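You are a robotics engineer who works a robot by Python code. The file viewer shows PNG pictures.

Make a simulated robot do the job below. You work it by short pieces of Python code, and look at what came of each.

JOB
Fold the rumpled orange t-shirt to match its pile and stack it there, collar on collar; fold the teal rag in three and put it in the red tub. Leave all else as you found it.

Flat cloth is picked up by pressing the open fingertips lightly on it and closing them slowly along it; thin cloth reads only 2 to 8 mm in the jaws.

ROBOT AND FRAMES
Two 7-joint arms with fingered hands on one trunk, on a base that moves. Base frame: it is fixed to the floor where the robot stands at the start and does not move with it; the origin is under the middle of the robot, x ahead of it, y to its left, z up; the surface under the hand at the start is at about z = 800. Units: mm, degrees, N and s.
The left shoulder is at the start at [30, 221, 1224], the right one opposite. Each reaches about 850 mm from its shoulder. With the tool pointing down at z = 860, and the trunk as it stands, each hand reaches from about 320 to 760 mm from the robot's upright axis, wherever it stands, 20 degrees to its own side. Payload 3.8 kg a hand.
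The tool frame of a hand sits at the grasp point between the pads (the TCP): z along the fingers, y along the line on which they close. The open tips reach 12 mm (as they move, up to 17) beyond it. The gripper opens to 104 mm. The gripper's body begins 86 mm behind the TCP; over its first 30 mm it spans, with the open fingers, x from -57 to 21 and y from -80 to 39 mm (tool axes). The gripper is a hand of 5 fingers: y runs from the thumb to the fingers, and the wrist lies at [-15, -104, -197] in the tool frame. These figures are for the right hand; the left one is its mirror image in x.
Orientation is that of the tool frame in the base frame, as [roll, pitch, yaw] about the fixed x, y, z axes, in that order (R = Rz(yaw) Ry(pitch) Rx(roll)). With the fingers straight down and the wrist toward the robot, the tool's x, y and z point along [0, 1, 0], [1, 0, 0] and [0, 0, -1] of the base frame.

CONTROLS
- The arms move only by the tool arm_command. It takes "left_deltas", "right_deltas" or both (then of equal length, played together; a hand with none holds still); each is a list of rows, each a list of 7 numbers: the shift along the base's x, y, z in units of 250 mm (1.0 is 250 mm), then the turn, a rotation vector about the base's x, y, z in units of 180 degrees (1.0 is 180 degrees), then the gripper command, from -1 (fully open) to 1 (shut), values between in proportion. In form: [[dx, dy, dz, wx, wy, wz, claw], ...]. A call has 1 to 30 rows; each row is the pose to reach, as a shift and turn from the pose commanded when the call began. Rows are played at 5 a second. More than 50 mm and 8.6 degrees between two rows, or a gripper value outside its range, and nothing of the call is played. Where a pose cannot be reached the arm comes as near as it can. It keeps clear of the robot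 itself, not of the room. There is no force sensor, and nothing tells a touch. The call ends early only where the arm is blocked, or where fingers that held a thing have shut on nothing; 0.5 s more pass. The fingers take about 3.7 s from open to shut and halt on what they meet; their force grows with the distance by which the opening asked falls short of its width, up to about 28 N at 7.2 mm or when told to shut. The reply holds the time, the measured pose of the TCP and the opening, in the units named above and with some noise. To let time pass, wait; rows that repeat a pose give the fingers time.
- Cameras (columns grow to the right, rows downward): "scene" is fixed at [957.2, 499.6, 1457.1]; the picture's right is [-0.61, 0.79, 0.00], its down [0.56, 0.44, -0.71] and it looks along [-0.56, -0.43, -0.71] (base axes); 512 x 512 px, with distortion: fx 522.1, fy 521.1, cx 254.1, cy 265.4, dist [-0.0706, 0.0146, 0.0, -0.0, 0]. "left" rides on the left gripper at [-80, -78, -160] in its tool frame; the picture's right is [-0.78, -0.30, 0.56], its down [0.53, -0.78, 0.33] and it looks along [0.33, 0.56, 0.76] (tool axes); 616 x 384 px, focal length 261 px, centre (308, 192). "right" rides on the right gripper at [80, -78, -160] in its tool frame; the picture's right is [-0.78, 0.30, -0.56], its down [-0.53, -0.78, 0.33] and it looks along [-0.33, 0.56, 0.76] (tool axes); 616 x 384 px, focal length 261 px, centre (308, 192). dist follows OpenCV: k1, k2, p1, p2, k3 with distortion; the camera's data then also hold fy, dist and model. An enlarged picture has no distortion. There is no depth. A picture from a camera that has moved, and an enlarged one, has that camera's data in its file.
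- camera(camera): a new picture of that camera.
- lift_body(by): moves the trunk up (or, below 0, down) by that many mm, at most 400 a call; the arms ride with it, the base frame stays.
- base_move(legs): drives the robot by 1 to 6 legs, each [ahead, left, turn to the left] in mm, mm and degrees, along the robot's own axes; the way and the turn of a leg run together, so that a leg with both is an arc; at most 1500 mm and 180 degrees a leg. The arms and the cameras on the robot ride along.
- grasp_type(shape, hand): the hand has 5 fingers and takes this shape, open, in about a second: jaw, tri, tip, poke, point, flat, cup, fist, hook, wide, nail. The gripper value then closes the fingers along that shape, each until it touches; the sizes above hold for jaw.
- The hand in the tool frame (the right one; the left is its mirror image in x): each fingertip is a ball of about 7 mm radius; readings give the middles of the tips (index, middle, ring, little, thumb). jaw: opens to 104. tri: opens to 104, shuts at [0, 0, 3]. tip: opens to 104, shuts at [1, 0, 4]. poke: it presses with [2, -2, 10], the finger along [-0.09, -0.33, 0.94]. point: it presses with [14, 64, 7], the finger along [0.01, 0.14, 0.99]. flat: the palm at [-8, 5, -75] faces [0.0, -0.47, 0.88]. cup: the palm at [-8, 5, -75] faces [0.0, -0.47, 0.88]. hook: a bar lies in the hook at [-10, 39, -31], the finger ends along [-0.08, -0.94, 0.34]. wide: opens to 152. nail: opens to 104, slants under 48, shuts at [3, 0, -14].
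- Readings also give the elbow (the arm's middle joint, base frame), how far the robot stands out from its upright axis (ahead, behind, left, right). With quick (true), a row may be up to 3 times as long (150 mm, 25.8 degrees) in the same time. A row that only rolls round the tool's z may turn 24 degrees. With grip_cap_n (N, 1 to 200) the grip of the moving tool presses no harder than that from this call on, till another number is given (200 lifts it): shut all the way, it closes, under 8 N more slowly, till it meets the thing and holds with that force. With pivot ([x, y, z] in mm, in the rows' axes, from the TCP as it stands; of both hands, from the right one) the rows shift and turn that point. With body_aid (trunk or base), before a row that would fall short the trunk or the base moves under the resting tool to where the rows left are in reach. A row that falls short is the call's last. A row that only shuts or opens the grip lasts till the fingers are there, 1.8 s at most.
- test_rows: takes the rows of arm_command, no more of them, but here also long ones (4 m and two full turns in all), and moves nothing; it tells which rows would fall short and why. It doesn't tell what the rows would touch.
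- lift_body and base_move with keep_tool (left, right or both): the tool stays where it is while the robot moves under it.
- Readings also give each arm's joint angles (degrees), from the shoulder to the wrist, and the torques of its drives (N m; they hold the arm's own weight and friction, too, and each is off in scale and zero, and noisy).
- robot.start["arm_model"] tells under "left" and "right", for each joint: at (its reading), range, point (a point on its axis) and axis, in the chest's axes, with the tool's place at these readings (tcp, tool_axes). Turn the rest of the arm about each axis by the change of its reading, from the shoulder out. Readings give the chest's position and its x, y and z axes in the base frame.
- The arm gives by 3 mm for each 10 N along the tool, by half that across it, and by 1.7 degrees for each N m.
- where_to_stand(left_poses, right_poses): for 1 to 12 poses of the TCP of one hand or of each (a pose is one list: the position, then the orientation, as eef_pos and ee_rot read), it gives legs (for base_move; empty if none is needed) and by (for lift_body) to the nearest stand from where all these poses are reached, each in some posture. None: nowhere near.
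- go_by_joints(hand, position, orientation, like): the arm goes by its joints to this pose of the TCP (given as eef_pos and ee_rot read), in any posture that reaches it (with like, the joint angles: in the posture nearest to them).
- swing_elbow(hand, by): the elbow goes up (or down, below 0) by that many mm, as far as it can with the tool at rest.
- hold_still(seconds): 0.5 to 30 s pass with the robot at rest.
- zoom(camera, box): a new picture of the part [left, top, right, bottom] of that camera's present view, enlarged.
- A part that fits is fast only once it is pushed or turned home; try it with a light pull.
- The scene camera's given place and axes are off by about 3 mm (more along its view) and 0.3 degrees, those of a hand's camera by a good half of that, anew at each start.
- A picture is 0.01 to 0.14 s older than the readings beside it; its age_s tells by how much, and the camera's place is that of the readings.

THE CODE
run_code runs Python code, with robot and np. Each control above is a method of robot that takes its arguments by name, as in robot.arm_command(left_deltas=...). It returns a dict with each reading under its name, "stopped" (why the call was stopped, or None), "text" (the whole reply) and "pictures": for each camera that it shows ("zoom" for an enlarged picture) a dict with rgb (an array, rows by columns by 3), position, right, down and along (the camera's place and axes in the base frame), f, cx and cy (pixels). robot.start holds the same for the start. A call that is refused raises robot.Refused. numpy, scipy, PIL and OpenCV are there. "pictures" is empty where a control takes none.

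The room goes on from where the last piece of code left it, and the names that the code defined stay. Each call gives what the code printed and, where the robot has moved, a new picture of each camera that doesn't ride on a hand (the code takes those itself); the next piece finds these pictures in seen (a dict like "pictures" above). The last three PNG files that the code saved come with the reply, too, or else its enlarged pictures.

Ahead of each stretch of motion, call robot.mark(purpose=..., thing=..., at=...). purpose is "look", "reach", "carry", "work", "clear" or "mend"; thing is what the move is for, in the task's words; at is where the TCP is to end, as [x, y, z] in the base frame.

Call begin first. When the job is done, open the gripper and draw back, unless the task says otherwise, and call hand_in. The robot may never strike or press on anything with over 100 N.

Request:
begin()

```text
The code runs in /workdir/runs/start0.
time_s: 0.0
left_eef_pos: [384.8, 419.0, 987.7]
left_ee_rot: [179.7, 0.0, 89.9]
left_opening: 103.6
left_shape: jaw
left_fingertips: [[-6.0, 57.6, 4.0], [11.0, 58.3, 3.8], [28.3, 60.3, 0.3], [43.5, 57.7, -18.9], [-0.7, -59.5, 2.1]]
left_joint angles: [-14.9, 44.1, 36.3, 127.2, 54.0, -83.8, 4.7]
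left_joint torques: [4.46, 9.6, 4.74, 2.1, -0.08, 0.86, 0.02]
left_elbow: [-11.0, 437.0, 1029.2]
right_eef_pos: [432.3, 3.7, 1029.4]
right_ee_rot: [-179.7, 0.1, 89.7]
right_opening: 103.6
right_shape: jaw
right_fingertips: [[5.6, 57.5, 3.2], [-11.0, 58.7, 4.1], [-27.4, 58.6, -0.3], [-43.0, 56.5, -18.9], [-0.5, -58.5, 2.7]]
right_joint angles: [28.7, -10.2, -34.2, 119.3, -16.7, -114.2, 25.9]
right_joint torques: [10.59, -5.25, 0.57, 5.0, -0.11, 0.97, -0.16]
right_elbow: [171.0, -152.9, 976.1]
trunk travel left (down, up): [-298.0, 159.0]
robot x, y, heading: [-0.2, 0.6, -0.1]
stands out: [510.0, 320.0, 500.0, 300.0]
chest position: [-10.1, 0.1, 1226.5]
chest axes: [[0.9977, 0.0, -0.0677], [0.0, 1.0, -0.0001], [0.0677, 0.0001, 0.9977]]
at 0 s; pictures: scene
```

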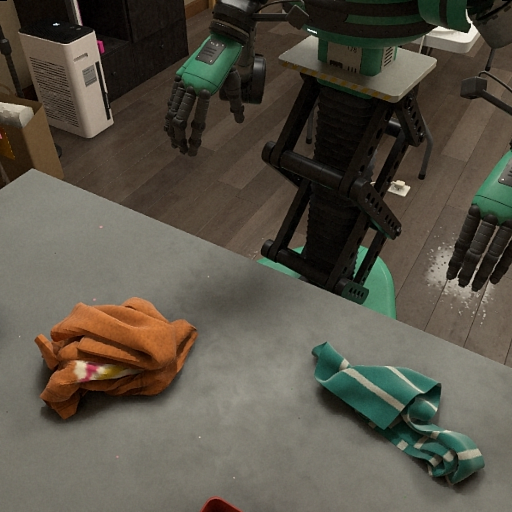

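```python
import json
from PIL import Image
print(robot.start.keys())
print(robot.start['arm_model'])
for c in ['left','right']:
    r=robot.camera(camera=c)
    p=r['pictures'][c]
    Image.fromarray(p['rgb']).resize((1232,768),Image.LANCZOS).save(f'{c}0.png')
    print({k:v for k,v in p.items() if k!='rgb'})
p=robot.start['pictures']['scene']
print({k:v for k,v in p.items() if k!='rgb'})
Image.fromarray(p['rgb']).resize((1024,1024),Image.LANCZOS).save('scene0.png')
```

```text
dict_keys(['stopped', 'text', 'time_s', 'left_eef_pos', 'left_ee_rot', 'left_opening', 'left_shape', 'left_fingertips', 'left_joint angles', 'left_joint torques', 'left_elbow', 'right_eef_pos', 'right_ee_rot', 'right_opening', 'right_shape', 'right_fingertips', 'right_joint angles', 'right_joint torques', 'right_elbow', 'trunk travel left (down, up)', 'robot x, y, heading', 'stands out', 'chest position', 'chest axes', 'pictures', 'arm_model'])
{'left': {'at': [-14.88, 44.1, 36.26, 127.21, 53.99, -83.79, 4.68], 'range': [[-66.0, 170.0], [-23.0, 147.0], [-147.0, 147.0], [2.0, 144.0], [-164.0, 164.0], [-115.0, 115.0], [-172.0, 172.0]], 'point': [[39.8, 151.9, 0.3], [39.8, 220.9, 0.3], [23.7, 281.9, -60.5], [12.2, 436.8, -196.7], [109.3, 452.1, -149.6], [291.4, 433.6, -22.1], [327.6, 433.6, -63.5]], 'axis': [[0.0, -1.0, -0.0001], [0.9665, 0.0, -0.2567], [0.1843, -0.6961, 0.6939], [0.4276, -0.5789, -0.6943], [-0.8163, 0.0827, -0.5717], [-0.0628, -0.9965, -0.0545], [-0.6592, 0.0004, 0.7519]], 'slides': [False, False, False, False, False, False, False], 'tcp': [410.1, 418.6, -211.1], 'tool_axes': [[0.0014, 1.0, 0.0007], [0.9973, -0.0015, 0.0739], [0.0739, 0.0006, -0.9973]]}, 'right': {'at': [28.69, -10.17, -34.24, 119.26, -16.73, -114.15, 25.85], 'range': [[-66.0, 170.0], [-23.0, 147.0], [-147.0, 147.0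], [2.0, 144.0], [-164.0, 164.0], [-115.0, 115.0], [-172.0, 172.0]], 'point': [[39.8, -152.2, 0.2], [39.8, -221.3, 0.2], [81.2, -205.8, -75.4], [197.9, -153.3, -237.6], [257.7, -99.1, -164.2], [337.9, -10.6, 24.1], [373.7, -10.9, -17.7]], 'axis': [[0.0, -1.0, -0.0001], [-0.8771, 0.0001, -0.4802], [0.4727, 0.1767, -0.8633], [0.5636, -0.8137, 0.142], [0.36, 0.3967, 0.8444], [0.3258, -0.9016, 0.2847], [0.6504, -0.0048, -0.7596]], 'slides': [False, False, False, False, False, False, False], 'tcp': [454.6, 3.5, -166.3], 'tool_axes': [[0.0061, 1.0, -0.0012], [0.998, -0.006, 0.0623], [0.0623, -0.0015, -0.9981]]}}
{'position': array([ 305.6,  337.9, 1146.6]), 'right': array([-0.2939, -0.7752, -0.5592]), 'down': array([-0.7745,  0.5361, -0.336 ]), 'along': array([ 0.5602,  0.3343, -0.7579]), 'f': 261.3, 'cx': 308.0, 'cy': 192.0, 'age_s': 0.04}
{'position': array([ 355.4,   85.1, 1190.2]), 'right': array([ 0.2952, -0.7773,  0.5557]), 'down': array([-0.782 , -0.5307, -0.3269]), 'along': array([ 0.549 , -0.338 , -0.7644]), 'f': 261.3, 'cx': 308.0, 'cy': 192.0, 'age_s': 0.052}
{'position': array([ 957.2,  499.6, 1457.1]), 'right': array([-0.6149,  0.7886,  0.    ]), 'down': array([ 0.5583,  0.4353, -0.7062]), 'along': array([-0.5569, -0.4343, -0.708 ]), 'f': 522.1, 'cx': 254.1, 'cy': 265.4, 'fy': 521.1, 'dist': array([-0.0706,  0.0146,  0.    , -0.    ,  0.    ]), 'model': 'radial', 'age_s': 0.076}
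at 0 s; pictures: left0.png, right0.png, scene0.png
```

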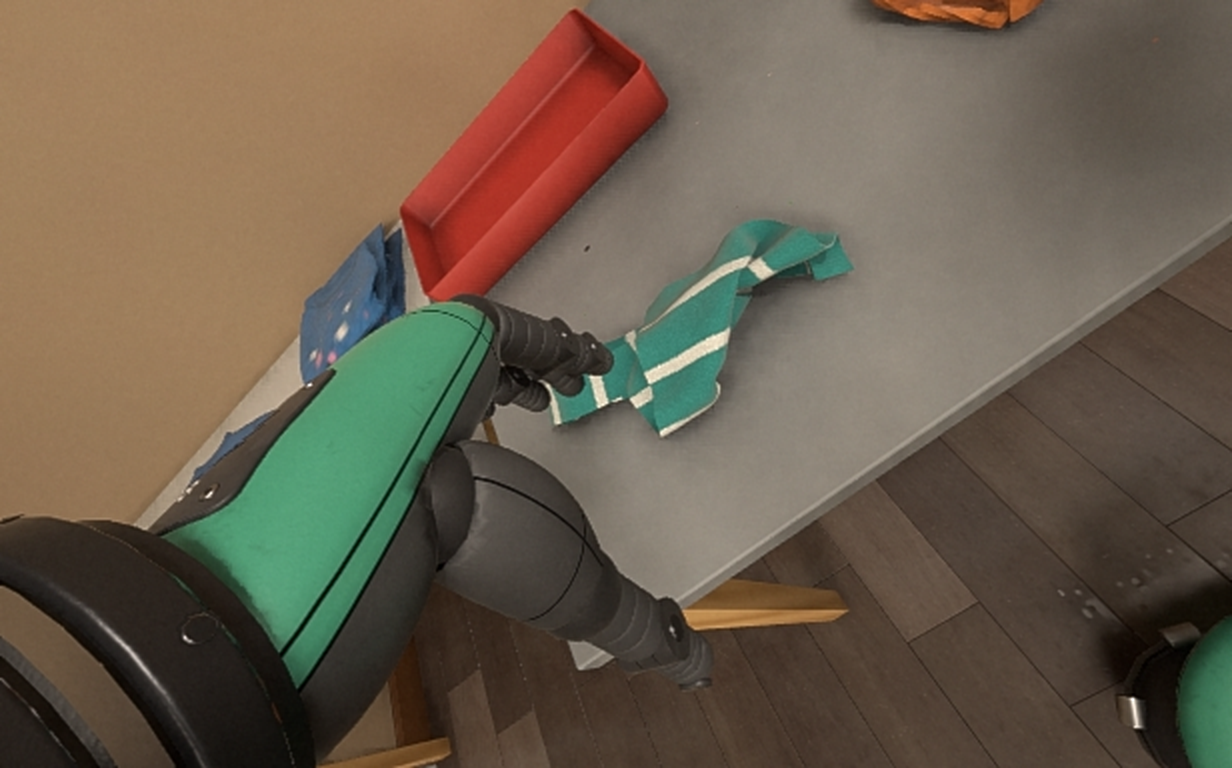

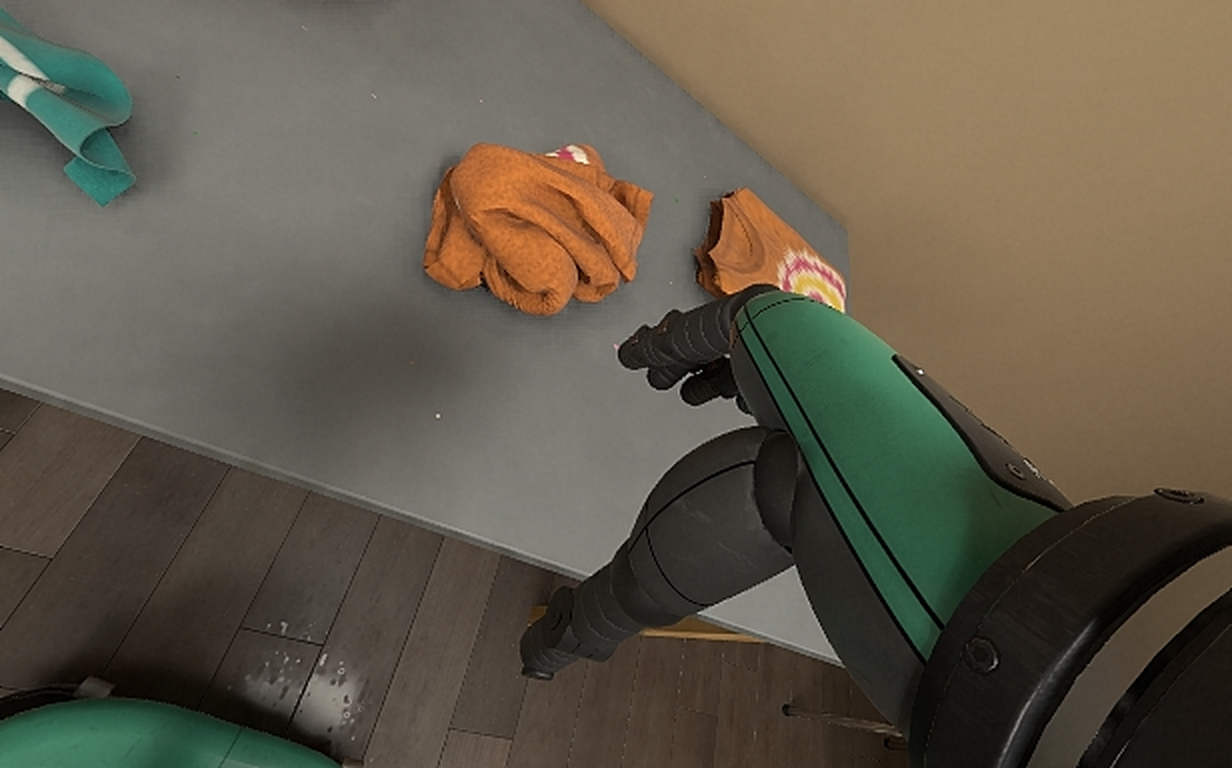

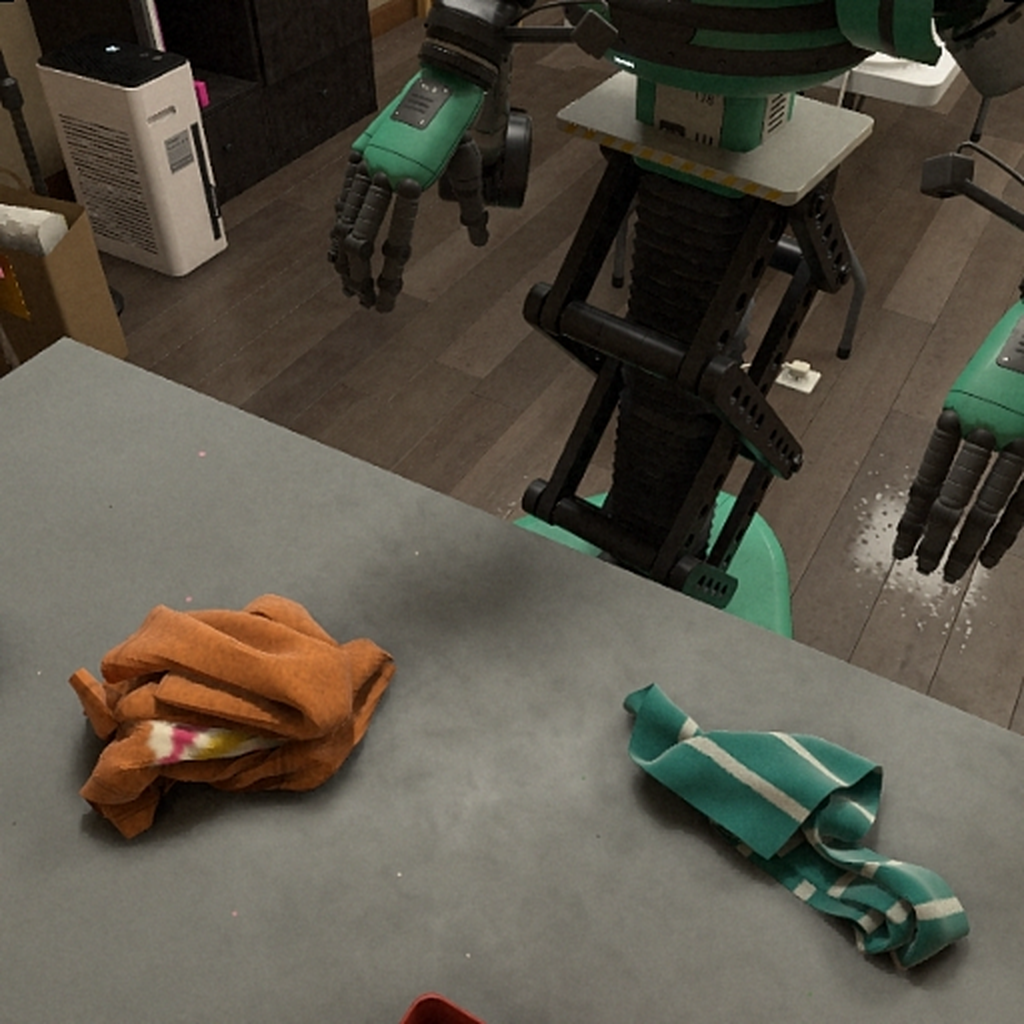

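```python
import cv2
from PIL import ImageDraw
from scipy.spatial.transform import Rotation as Rot, Slerp
TZ=800.
def proj(p,P):
    P=np.asarray(P,float); d=P-p['position']
    x=d@p['right']; y=d@p['down']; z=d@p['along']
    z=np.where(z<1e-3,np.nan,z)
    a=x/z;b=y/z
    if p.get('dist') is not None:
        k=p['dist']; r2=a*a+b*b; f=1+k[0]*r2+k[1]*r2*r2
        a=a*f;b=b*f
    return np.stack([p['cx']+p['f']*a,p['cy']+p.get('fy',p['f'])*b],-1)
def ray(p,u,v):
    a=(u-p['cx'])/p['f']; b=(v-p['cy'])/p.get('fy',p['f'])
    if p.get('dist') is not None:
        k=p['dist']; a0,b0=a,b
        for i in range(10):
            r2=a*a+b*b; f=1+k[0]*r2+k[1]*r2*r2
            a=a0/f;b=b0/f
    d=p['along']+a*p['right']+b*p['down']
    return d/np.linalg.norm(d)
def bp(p,u,v,z=None):
    z=TZ if z is None else z
    d=ray(p,u,v); return p['position']+d*(z-p['position'][2])/d[2]
def tri(*obs):
    A=np.zeros((3,3));b=np.zeros(3)
    for p,u,v in obs:
        d=ray(p,u,v);M=np.eye(3)-np.outer(d,d);A+=M;b+=M@p['position']
    X=np.linalg.solve(A,b)
    res=[np.linalg.norm(np.cross(X-p['position'],ray(p,u,v))) for p,u,v in obs]
    return X.round(1),np.round(res,1)
def ortho(p,x0,x1,y0,y1,s=1.0,z=None,grid=50):
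    # picture: up = +x, left = +y
    z=TZ if z is None else z
    H=int((x1-x0)*s);W=int((y1-y0)*s)
    xs=x1-(np.arange(H)+.5)/s; ys=y1-(np.arange(W)+.5)/s
    X,Y=np.meshgrid(xs,ys,indexing='ij')
    uv=proj(p,np.stack([X,Y,np.full_like(X,z)],-1)); uv=np.nan_to_num(uv,nan=-100).astype(np.float32)
    im=cv2.remap(p['rgb'],uv[...,0],uv[...,1],cv2.INTER_CUBIC)
    im=Image.fromarray(im)
    if grid:
        d=ImageDraw.Draw(im,'RGBA')
        for x in range(int(np.ceil(x0/grid)*grid),int(x1)+1,grid):
            r=(x1-x)*s; d.line([(0,r),(W,r)],fill=(255,255,255,70 if x%100==0 else 35)); d.text((2,r-11),str(x),fill=(255,255,0,255))
        for y in range(int(np.ceil(y0/grid)*grid),int(y1)+1,grid):
            c=(y1-y)*s; d.line([(c,0),(c,H)],fill=(255,255,255,70 if y%100==0 else 35)); d.text((c+2,2),str(y),fill=(255,255,0,255))
    return im
def cam(c): return robot.camera(camera=c)['pictures'][c]
def zoom(c,box): return robot.zoom(camera=c,box=list(box))['pictures']['zoom']
S0=cam('scene');L0=cam('left');R0=cam('right')
ortho(S0,250,1100,-800,900,.8).save('a.png')
ortho(L0,250,1100,-500,1200,.8).save('b.png')
ortho(R0,250,1100,-1000,700,.8).save('c.png')
```

```text
at 0 s; pictures: a.png, b.png, c.png
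```

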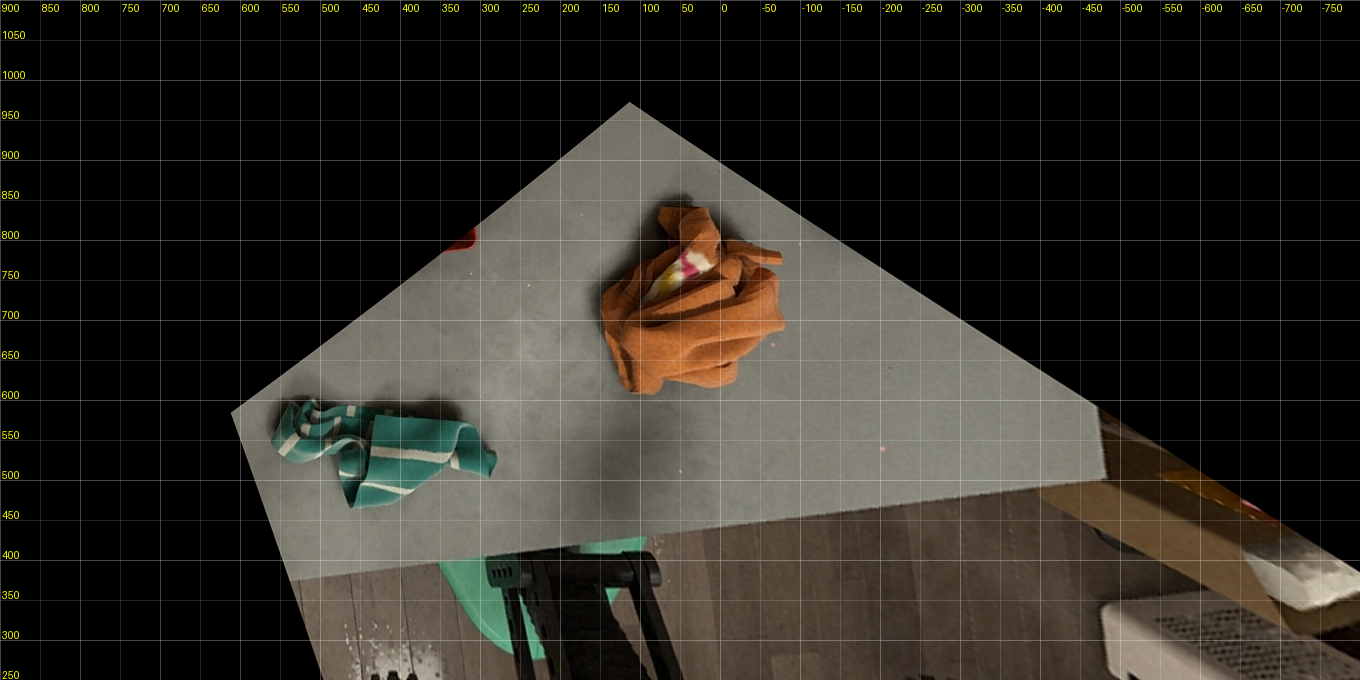

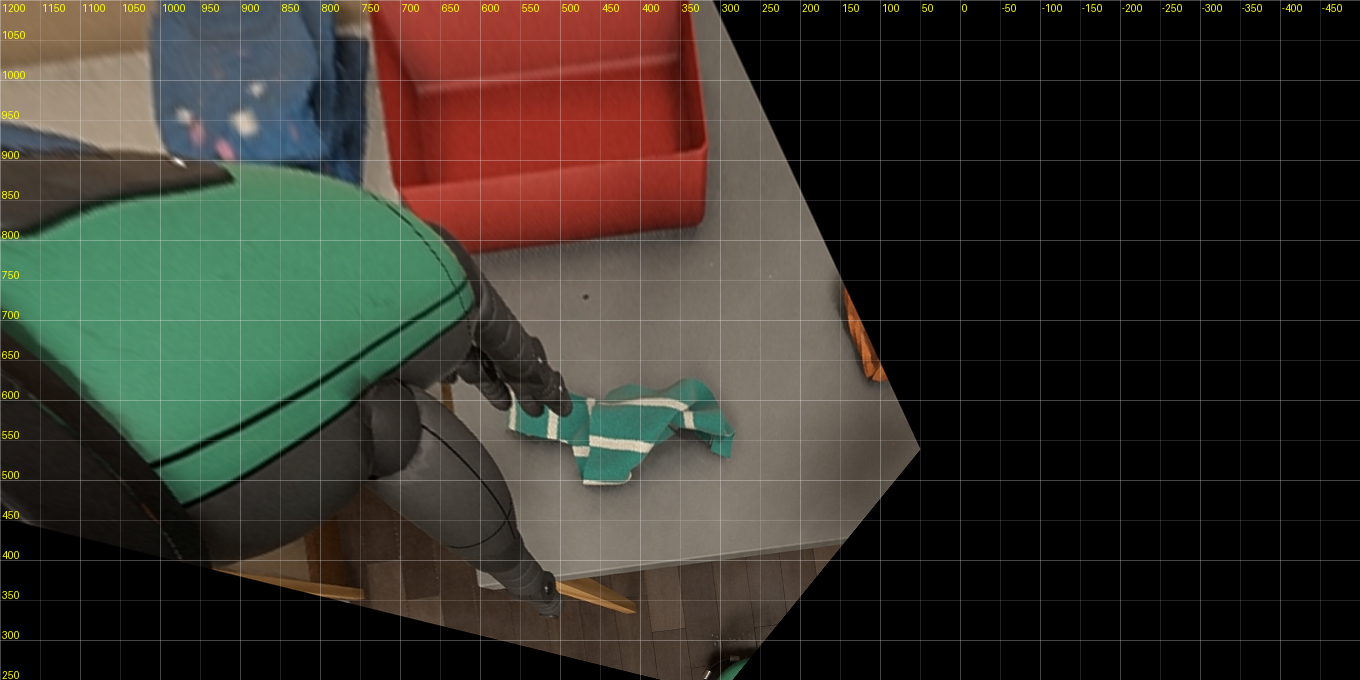

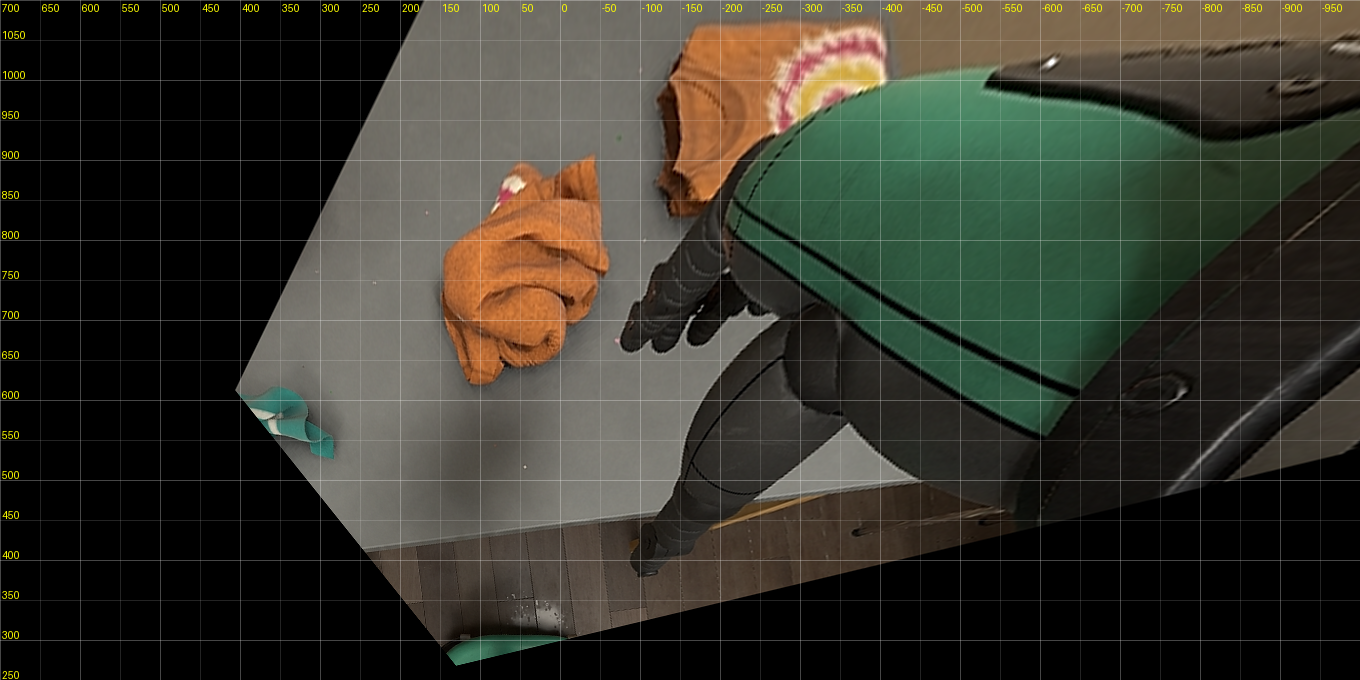

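```python
Z1=zoom('scene',[20,280,210,430]); Image.fromarray(Z1['rgb']).save('a.png'); print(Z1['rgb'].shape,{k:v for k,v in Z1.items() if k!='rgb'})
Z2=zoom('right',[200,60,340,170]); Image.fromarray(Z2['rgb']).save('b.png'); print(Z2['rgb'].shape)
Z3=zoom('right',[330,80,450,170]); Image.fromarray(Z3['rgb']).save('c.png')
```

```text
(512, 512, 3) {'position': array([ 957.2,  499.6, 1457.1]), 'right': array([-0.6149,  0.7886,  0.    ]), 'down': array([ 0.5583,  0.4353, -0.7062]), 'along': array([-0.5569, -0.4343, -0.708 ]), 'f': 1371.5, 'cx': 627.9, 'cy': 15.6, 'age_s': 0.076}
(384, 616, 3)
at 0 s; pictures: a.png, b.png, c.png
```

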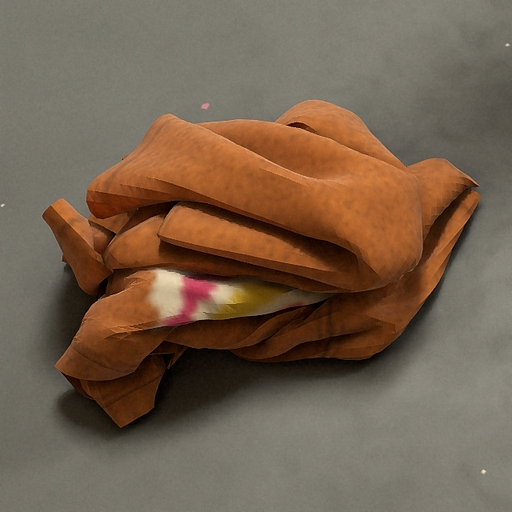

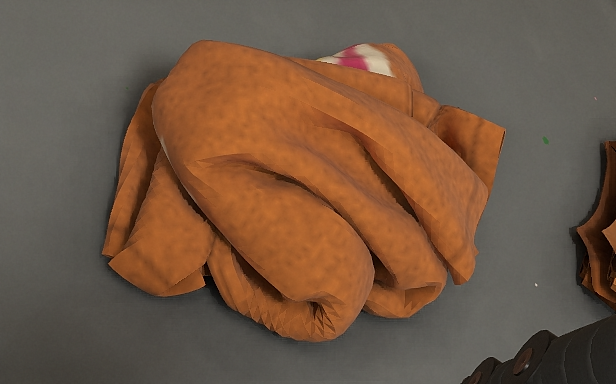

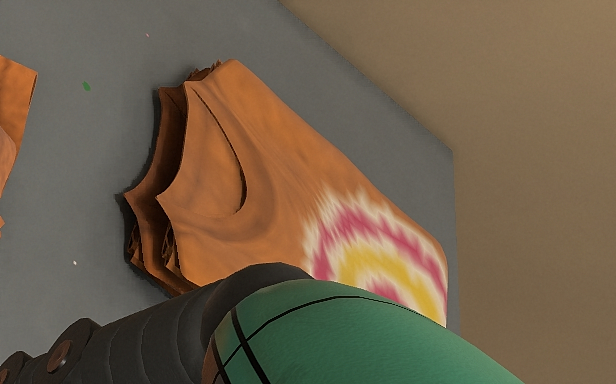

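```python
import time
def mosaic(c,box,nx,ny):
    l,t,r,b=box; w=(r-l)/nx;h=(b-t)/ny
    tiles=[[zoom(c,[l+i*w,t+j*h,l+(i+1)*w,t+(j+1)*h]) for i in range(nx)] for j in range(ny)]
    return tiles
def hires(c,box,scale=6):
    # sharp enlarged picture of a box, put together from zooms, as one ideal camera
    p=cam(c); W0,H0=p['rgb'].shape[1],p['rgb'].shape[0]
    l,t,r,b=box
    tw,th=W0/scale*0.9,H0/scale*0.9
    nx=int(np.ceil((r-l)/tw));ny=int(np.ceil((b-t)/th))
    out=dict(position=p['position'],right=p['right'],down=p['down'],along=p['along'],f=p['f']*scale,cx=(p['cx']-l)*scale,cy=(p['cy']-t)*scale)
    W=int((r-l)*scale);H=int((b-t)*scale)
    img=np.zeros((H,W,3),np.uint8); best=np.full((H,W),-1.)
    U,V=np.meshgrid(np.arange(W),np.arange(H))
    a=(U-out['cx'])/out['f'];bb=(V-out['cy'])/out['f']
    for j in range(ny):
        for i in range(nx):
            cx=l+(i+.5)*(r-l)/nx;cy=t+(j+.5)*(b-t)/ny
            hw,hh=W0/scale/2,H0/scale/2
            cx=min(max(cx,hw),W0-hw);cy=min(max(cy,hh),H0-hh)
            z=zoom(c,[int(round(cx-hw)),int(round(cy-hh)),int(round(cx+hw)),int(round(cy+hh))])
            u=(z['cx']+a*z['f']).astype(np.float32);v=(z['cy']+bb*z['f']).astype(np.float32)
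            h_,w_=z['rgb'].shape[:2]
            m=np.minimum(np.minimum(u,w_-1-u),np.minimum(v,h_-1-v))
            w=cv2.remap(z['rgb'],u,v,cv2.INTER_LINEAR)
            k=m>np.maximum(best,0); img[k]=w[k];best[k]=m[k]
    out['rgb']=img
    return out
def save(p,n,g=1.0):
    im=p['rgb'] if isinstance(p,dict) else np.array(p)
    if g!=1: im=(255*(im/255.)**g).astype(np.uint8)
    Image.fromarray(im).save(n)
t=time.time()
HS=hires('scene',[20,280,210,430]);save(HS,'a.png',.8)
HR=hires('right',[200,60,340,170],8);save(HR,'b.png',.9)
print(time.time()-t)
```

```text
7.859344959259033
at 0 s; pictures: a.png, b.png
```

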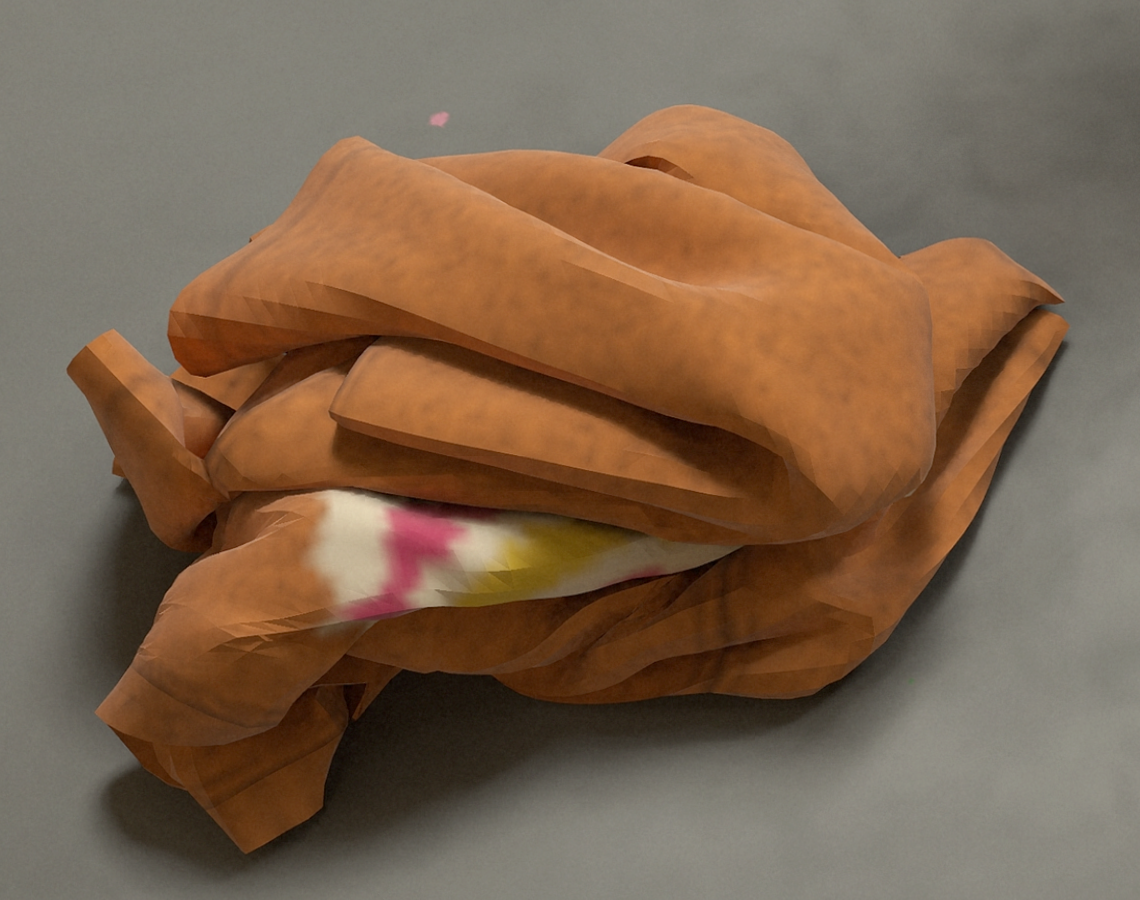

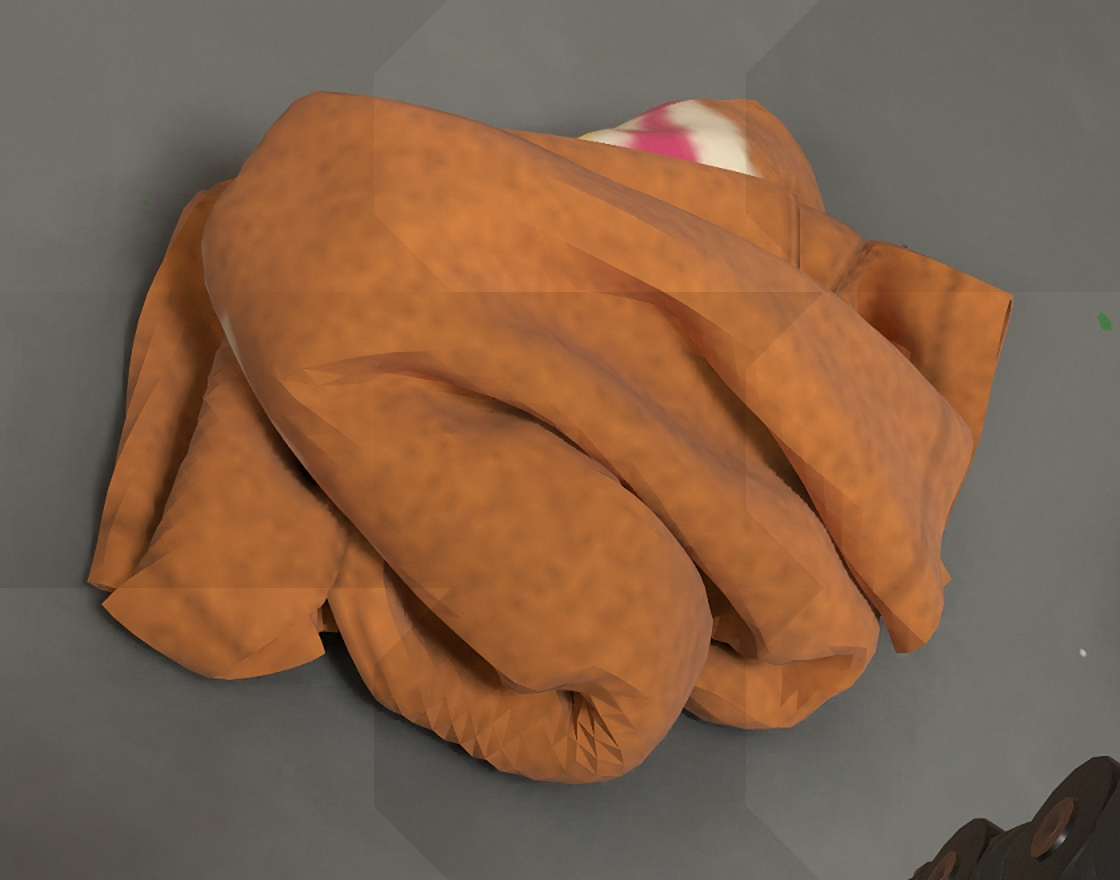

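```python
print('sleeveA up',tri((HS,1064,302),(HR,103,605)))
print('sleeveA low',tri((HS,1068,325),(HR,88,582)))
print('sleeveB',tri((HS,68,368),(HR,1013,297)),tri((HS,112,330),(HR,1013,297)))
print('hem',tri((HS,358,137),(HR,905,650)),tri((HS,358,137),(HR,940,610)),tri((HS,175,310),(HR,970,430)))
print('fold',tri((HS,332,415),(HR,800,205)))
print('pink dot',tri((HS,439,119),(R0,308.5,174)))
print('print',tri((HS,420,520),(HR,670,150)))
# table specks
for nm,a,b in [('w1',(416/2,553/2),(438/2,416/2)),('w2',(399/2,874/2),(374/2,96/2)),('w3',(234/2,913/2),(481/2,101/2)),('w4',(38/2,673/2),(670/2,283/2))]:
    print(nm,tri((S0,*a),(R0,*b)))
print('table corners',bp(S0,33,168.5),bp(L0,580/2,668/2),bp(R0,848/2,229/2),bp(R0,582/2,0),bp(L0,590/2,0))
print('box',bp(S0,63,178,0),bp(S0,40,102,500),'purifier',bp(S0,90,137,0),bp(S0,113,123,0))
HL=hires('left',[130,0,440,230],4);save(HL,'a.png')
HS2=hires('scene',[300,330,500,495],5);save(HS2,'b.png',.8)
```

```text
sleeveA up (array([614.4, 114.1, 805.9]), array([4.2, 4.2]))
sleeveA low (array([618.4, 119.1, 804.1]), array([4.1, 4.1]))
sleeveB (array([803. , -17.6, 869.8]), array([3.6, 3.6])) (array([792. , -14.2, 876.7]), array([4.7, 4.7]))
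hem (array([706.5, -38.4, 846.4]), array([1.1, 1.1])) (array([710.7, -35.1, 856.2]), array([5.2, 5.2])) (array([772.4, -26.3, 853.6]), array([3.9, 3.9]))
fold (array([774.4,  40.7, 870.3]), array([4.6, 4.6]))
pink dot (array([669.8, -70. , 800.5]), array([4.2, 4.2]))
print (array([776.7,  70.7, 857.2]), array([3.9, 3.9]))
w1 (array([513.1,  46.5, 801.1]), array([4.1, 4.1]))
w2 (array([744.9, 234.9, 798.5]), array([4.5, 4.5]))
w3 (array([832.7, 168.5, 798.4]), array([3.7, 3.7]))
w4 (array([ 795.7, -103.3,  799.9]), array([2.9, 2.9]))
table corners [ 502.18375679 -478.51247001  800.        ] [366.91157671 598.83256486 800.        ] [1201.16955037 -402.40062774  800.        ] [1124.44645054  156.49133773  800.        ] [1126.14784581  322.7987387   800.        ]
box [  -93.06486728 -1482.39721715     0.        ] [    8.11865588 -1291.58018578   500.        ] purifier [-4.13735521e+02 -1.67336486e+03 -2.27373675e-13] [ -585.4994434  -1686.98014669     0.        ]
at 0 s; pictures: a.png, b.png
```

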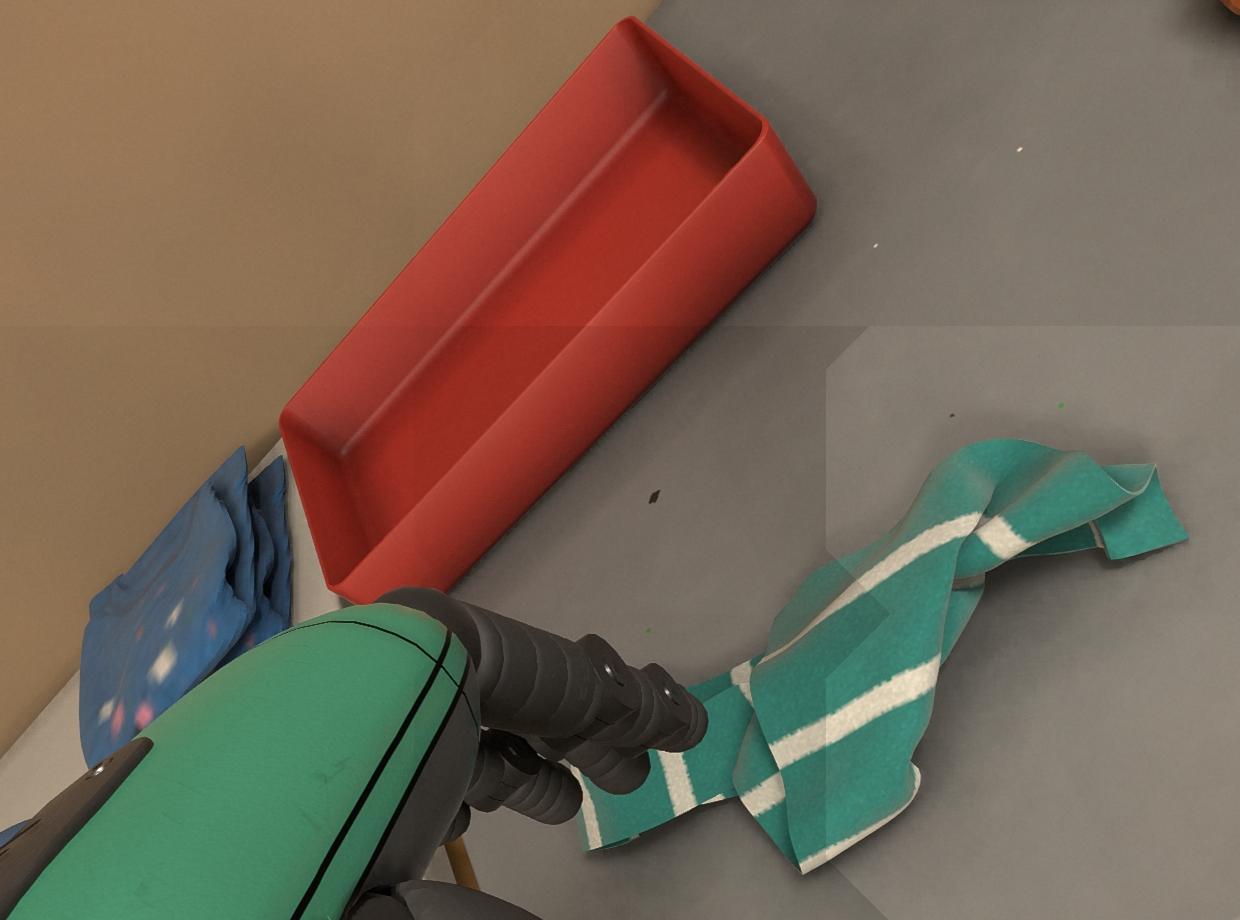

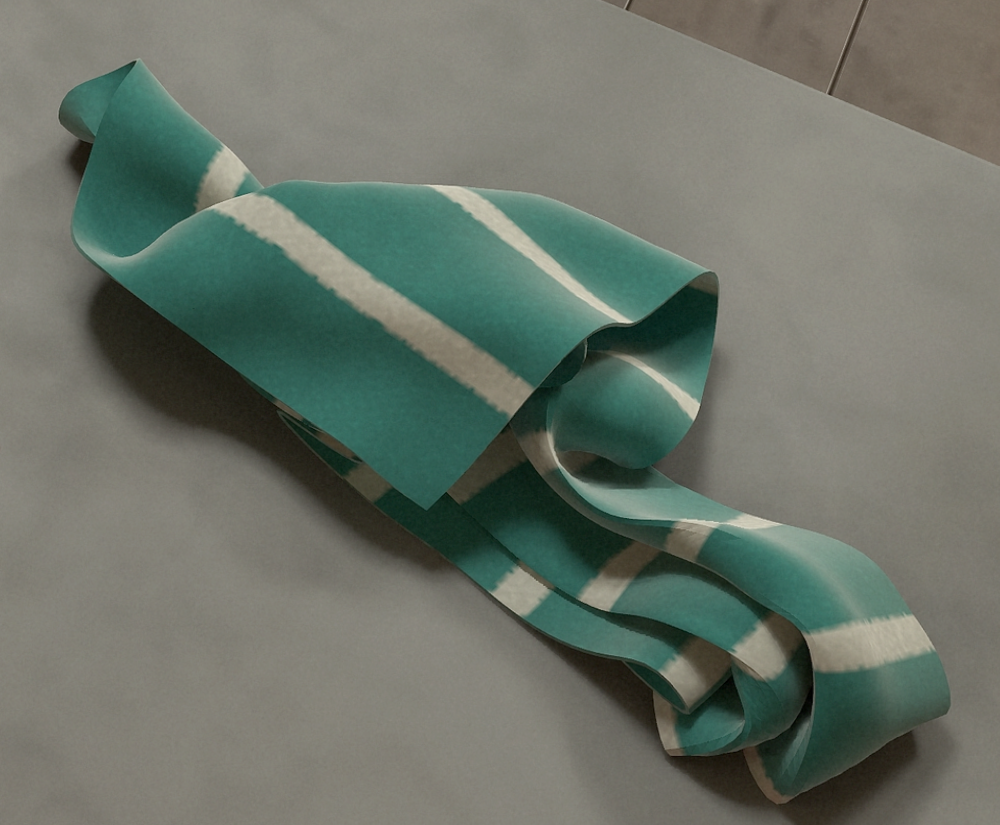

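```python
from scipy.optimize import least_squares, brentq
AM=robot.start['arm_model']
ST=dict(robot.start)
def fk_chest(h,q):
    m=AM[h]; R=np.eye(3); t=np.zeros(3); pts=[]
    for i in range(7):
        a=np.array(m['axis'][i]); a=a/np.linalg.norm(a); p=np.array(m['point'][i])
        pts.append(R@p+t)
        Ri=Rot.from_rotvec(a*np.radians(q[i]-m['at'][i])).as_matrix()
        t=R@(p-Ri@p)+t; R=R@Ri
    return R@np.array(m['tcp'])+t, R@np.array(m['tool_axes']).T, pts
def chest(st=None):
    st=st or ST
    return np.array(st['chest position']),np.array(st['chest axes']).T
def fk(h,q,ch=None):
    c,C=ch or chest(); p,R,pts=fk_chest(h,q); return c+C@p,C@R,[c+C@x for x in pts]
for h in ['left','right']:
    p,R,pts=fk(h,ST[h+'_joint angles']); print(p.round(1),Rot.from_matrix(R).as_euler('xyz',degrees=True).round(1)); print(np.round(pts))
# trunk plate
for z in [850,900,950,1000,1050]:
    print(z,bp(S0,279,56,z).round(),bp(S0,396,102,z).round(),bp(S0,436,61,z).round())
for z in [550,600,650,700,750,800]:
    print('knee',z,bp(S0,268,152,z).round(),bp(S0,362,188,z).round(),bp(S0,397,232,z).round())
r=robot.where_to_stand(left_poses=[[1000,200,820,180,0,90]],right_poses=[[1000,-200,820,180,0,90]]);print(r['text'])
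r=robot.where_to_stand(left_poses=[[600,200,1450,180,0,90]],right_poses=[[600,-200,1450,180,0,90]]);print(r['text'])
r=robot.where_to_stand(left_poses=[[600,200,600,180,0,90]],right_poses=[[600,-200,600,180,0,90]]);print(r['text'])
r=robot.test_rows(right_deltas=[[1.2,0,-.8,0,0,0,-1],[1.6,0,-.8,0,0,0,-1]]);print(r)
T=hires('scene',[240,0,460,320],3);save(T,'a.png',.6)
```

```text
[384.7 418.9 988.1] [179.7  -0.   90. ]
[[  30.  152. 1224.]
 [  30.  221. 1224.]
 [   9.  282. 1165.]
 [ -11.  437. 1029.]
 [  89.  452. 1070.]
 [ 279.  434. 1185.]
 [ 312.  434. 1141.]]
[ 432.1    3.6 1030.1] [-179.7    0.    89.6]
[[  30. -152. 1224.]
 [  30. -221. 1224.]
 [  66. -206. 1146.]
 [ 171. -153.  976.]
 [ 236.  -99. 1045.]
 [ 329.  -11. 1228.]
 [ 361.  -11. 1184.]]
850 [-216. -327.  850.] [-176.   54.  850.] [-467.   31.  850.]
900 [-119. -259.  900.] [-83.  90. 900.] [-350.   70.  900.]
950 [ -23. -191.  950.] [ 11. 127. 950.] [-232.  108.  950.]
1000 [  74. -123. 1000.] [ 104.  164. 1000.] [-115.  147. 1000.]
1050 [ 170.  -55. 1050.] [ 197.  200. 1050.] [   2.  186. 1050.]
knee 550 [-182. -333.  550.] [-199.   -5.  550.] [-86. 164. 550.]
knee 600 [-119. -287.  600.] [-135.   22.  600.] [-29. 182. 600.]
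knee 650 [ -56. -241.  650.] [-71.  50. 650.] [ 29. 201. 650.]
knee 700 [   7. -195.  700.] [ -7.  78. 700.] [ 86. 219. 700.]
knee 750 [  70. -149.  750.] [ 56. 106. 750.] [144. 238. 750.]
knee 800 [ 132. -103.  800.] [120. 134. 800.] [201. 256. 800.]
legs: [[300.0, -150.0, 0.0]]
by: -200.0
legs: [[150.0, 0.0, 0.0]]
by: 100.0
legs: []
by: -200.0
{'stopped': None, 'text': 'right hand would fall short: row 1, 2 (row 1: the arm is stretched; short by 46.0 mm and 0.0 degrees; no clear posture reaches the last pose from here; it does with the base 100.0 mm ahead and 0.0 to the left and the trunk moved by -300.0; with body_aid the robot looks for a place from which the rows are in reach)\nright fingertips at the last pose, as now bent (base frame): [[890.0, 9.0, 827.0], [891.0, -8.0, 826.0], [891.0, -25.0, 830.0], [889.0, -40.0, 849.0], [773.0, 4.0, 828.0]]', 'right hand would fall short': 'row 1, 2 (row 1: the arm is stretched; short by 46.0 mm and 0.0 degrees; no clear posture reaches the last pose from here; it does with the base 100.0 mm ahead and 0.0 to the left and the trunk moved by -300.0; with body_aid the robot looks for a place from which the rows are in reach)', 'right fingertips at the last pose, as now bent (base frame)': [[890.0, 9.0, 827.0], [891.0, -8.0, 826.0], [891.0, -25.0, 830.0], [889.0, -40.0, 849.0], [773.0, 4.0, 828.0]], 'pictures': {}}
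at 0 s; pictures: scene, a.png
```

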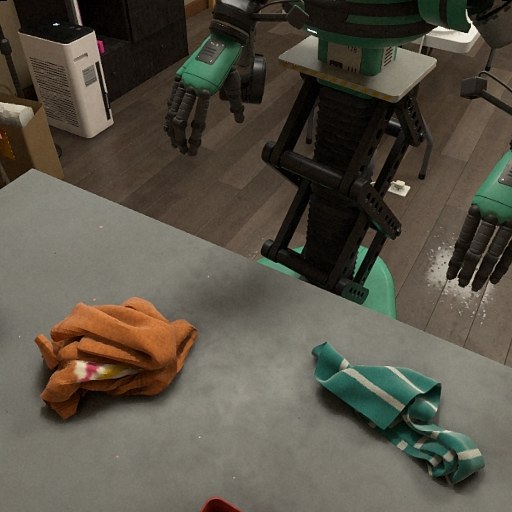

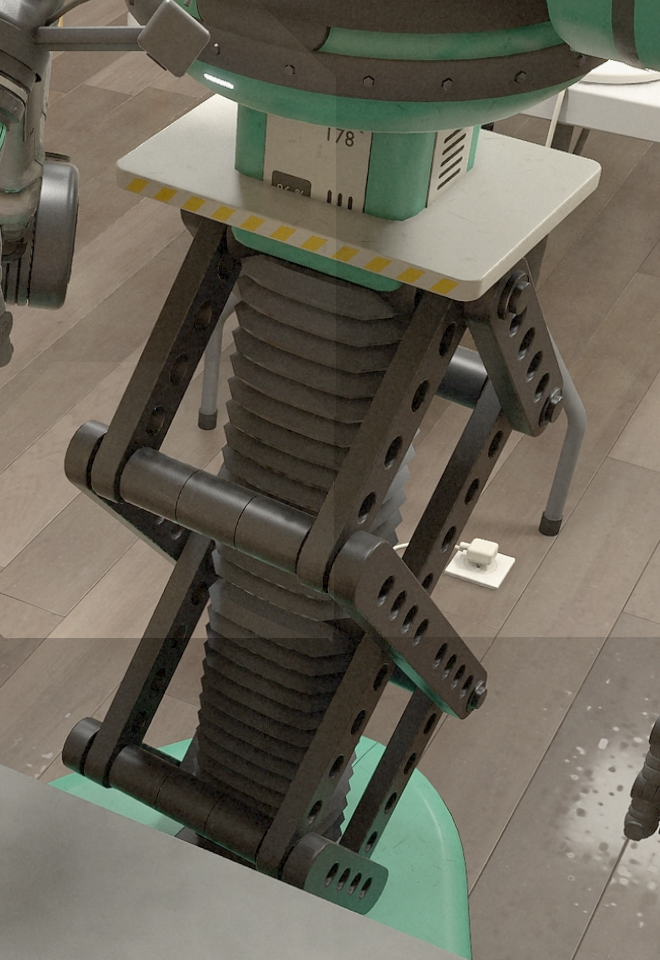

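```python
a=bp(S0,33,168.5); b=bp(S0,511,367.5)
TH=np.arctan2(a[0]-b[0],b[1]-a[1]); print(a,b,np.degrees(TH))
TO=np.array([442.,0,0]); RT=Rot.from_euler('z',TH).as_matrix()
def W(p): return RT@np.asarray(p,float)+TO          # table frame -> base frame
def Tb(p): return (np.asarray(p,float)-TO)@RT        # base frame -> table frame
def tcam(p):
    q=dict(p); q['position']=Tb(p['position'])
    for k in ['right','down','along']: q[k]=np.asarray(p[k])@RT
    return q
print(Tb(a),Tb(b))
def upd(r):
    global ST
    for k,v in r.items():
        if k not in('pictures',): ST[k]=v
    return r
def pose(h):
    return Tb(ST[h+'_eef_pos']), RT.T@Rot.from_euler('xyz',ST[h+'_ee_rot'],degrees=True).as_matrix()
def basepose():
    x,y,a=ST['robot x, y, heading']; p=Tb([x,y,0]); return np.array([p[0],p[1],a-np.degrees(TH)])
def status():
    for h in['left','right']:
        p,R=pose(h); print(h,p.round(1),Rot.from_matrix(R).as_euler('xyz',degrees=True).round(1),'open',ST[h+'_opening'],'q',ST[h+'_joint angles'],'elbow',Tb(ST[h+'_elbow']).round())
    print('base',basepose().round(1),'chest',Tb(ST['chest position']).round(),ST['chest axes'][0],'t',ST['time_s'],'stopped',ST['stopped'])
def leg_to(u,v,a):
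    b=basepose(); d=np.array([u-b[0],v-b[1]]); h0=np.radians(b[2]); da=np.radians(a-b[2])
    c,s=np.cos(h0),np.sin(h0); d=np.array([c*d[0]+s*d[1],-s*d[0]+c*d[1]])
    if abs(da)>1e-4:
        A=np.array([[np.sin(da),-(1-np.cos(da))],[1-np.cos(da),np.sin(da)]])/da; d=np.linalg.solve(A,d)
    return [float(d[0]),float(d[1]),float(np.degrees(da))]
print(leg_to(-270,20,0))
robot.mark(purpose='reach',thing='orange t-shirt',at=[600,45,1030])
r=upd(robot.base_move(legs=[leg_to(-270,20,0)])); status(); print(r['stands out'])
R1=cam('right');L1=cam('left');save(Image.fromarray(R1['rgb']).resize((1232,768),Image.LANCZOS),'a.png');save(Image.fromarray(L1['rgb']).resize((1232,768),Image.LANCZOS),'b.png')
```

```text
[ 502.18375679 -478.51247001  800.        ] [373.78255528 537.02529326 800.        ] 7.2060500664302305
[-3.15251185e-01 -4.82282251e+02  8.00000000e+02] [-3.15251185e-01  5.41340638e+02  8.00000000e+02]
[170.70278547090172, -25.26353823226579, 7.306050066430231]
left [114.  439.8 987.2] [179.7   0.   90. ] open 103.6 q [-14.9, 44.1, 36.3, 127.2, 54.0, -83.8, 4.7] elbow [-283.  457. 1029.]
right [ 162.4   24.9 1029. ] [-1.796e+02  1.000e-01  8.980e+01] open 103.6 q [28.7, -10.2, -34.2, 119.3, -16.7, -114.1, 25.9] elbow [ -99. -133.  976.]
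base [-265.5   21.5   -0.3] chest [-280.   20. 1226.] [0.9895, 0.1273, -0.0686] t 2.4 stopped None
[510.0, 350.0, 500.0, 300.0]
at 2 s; pictures: scene, a.png, b.png
```

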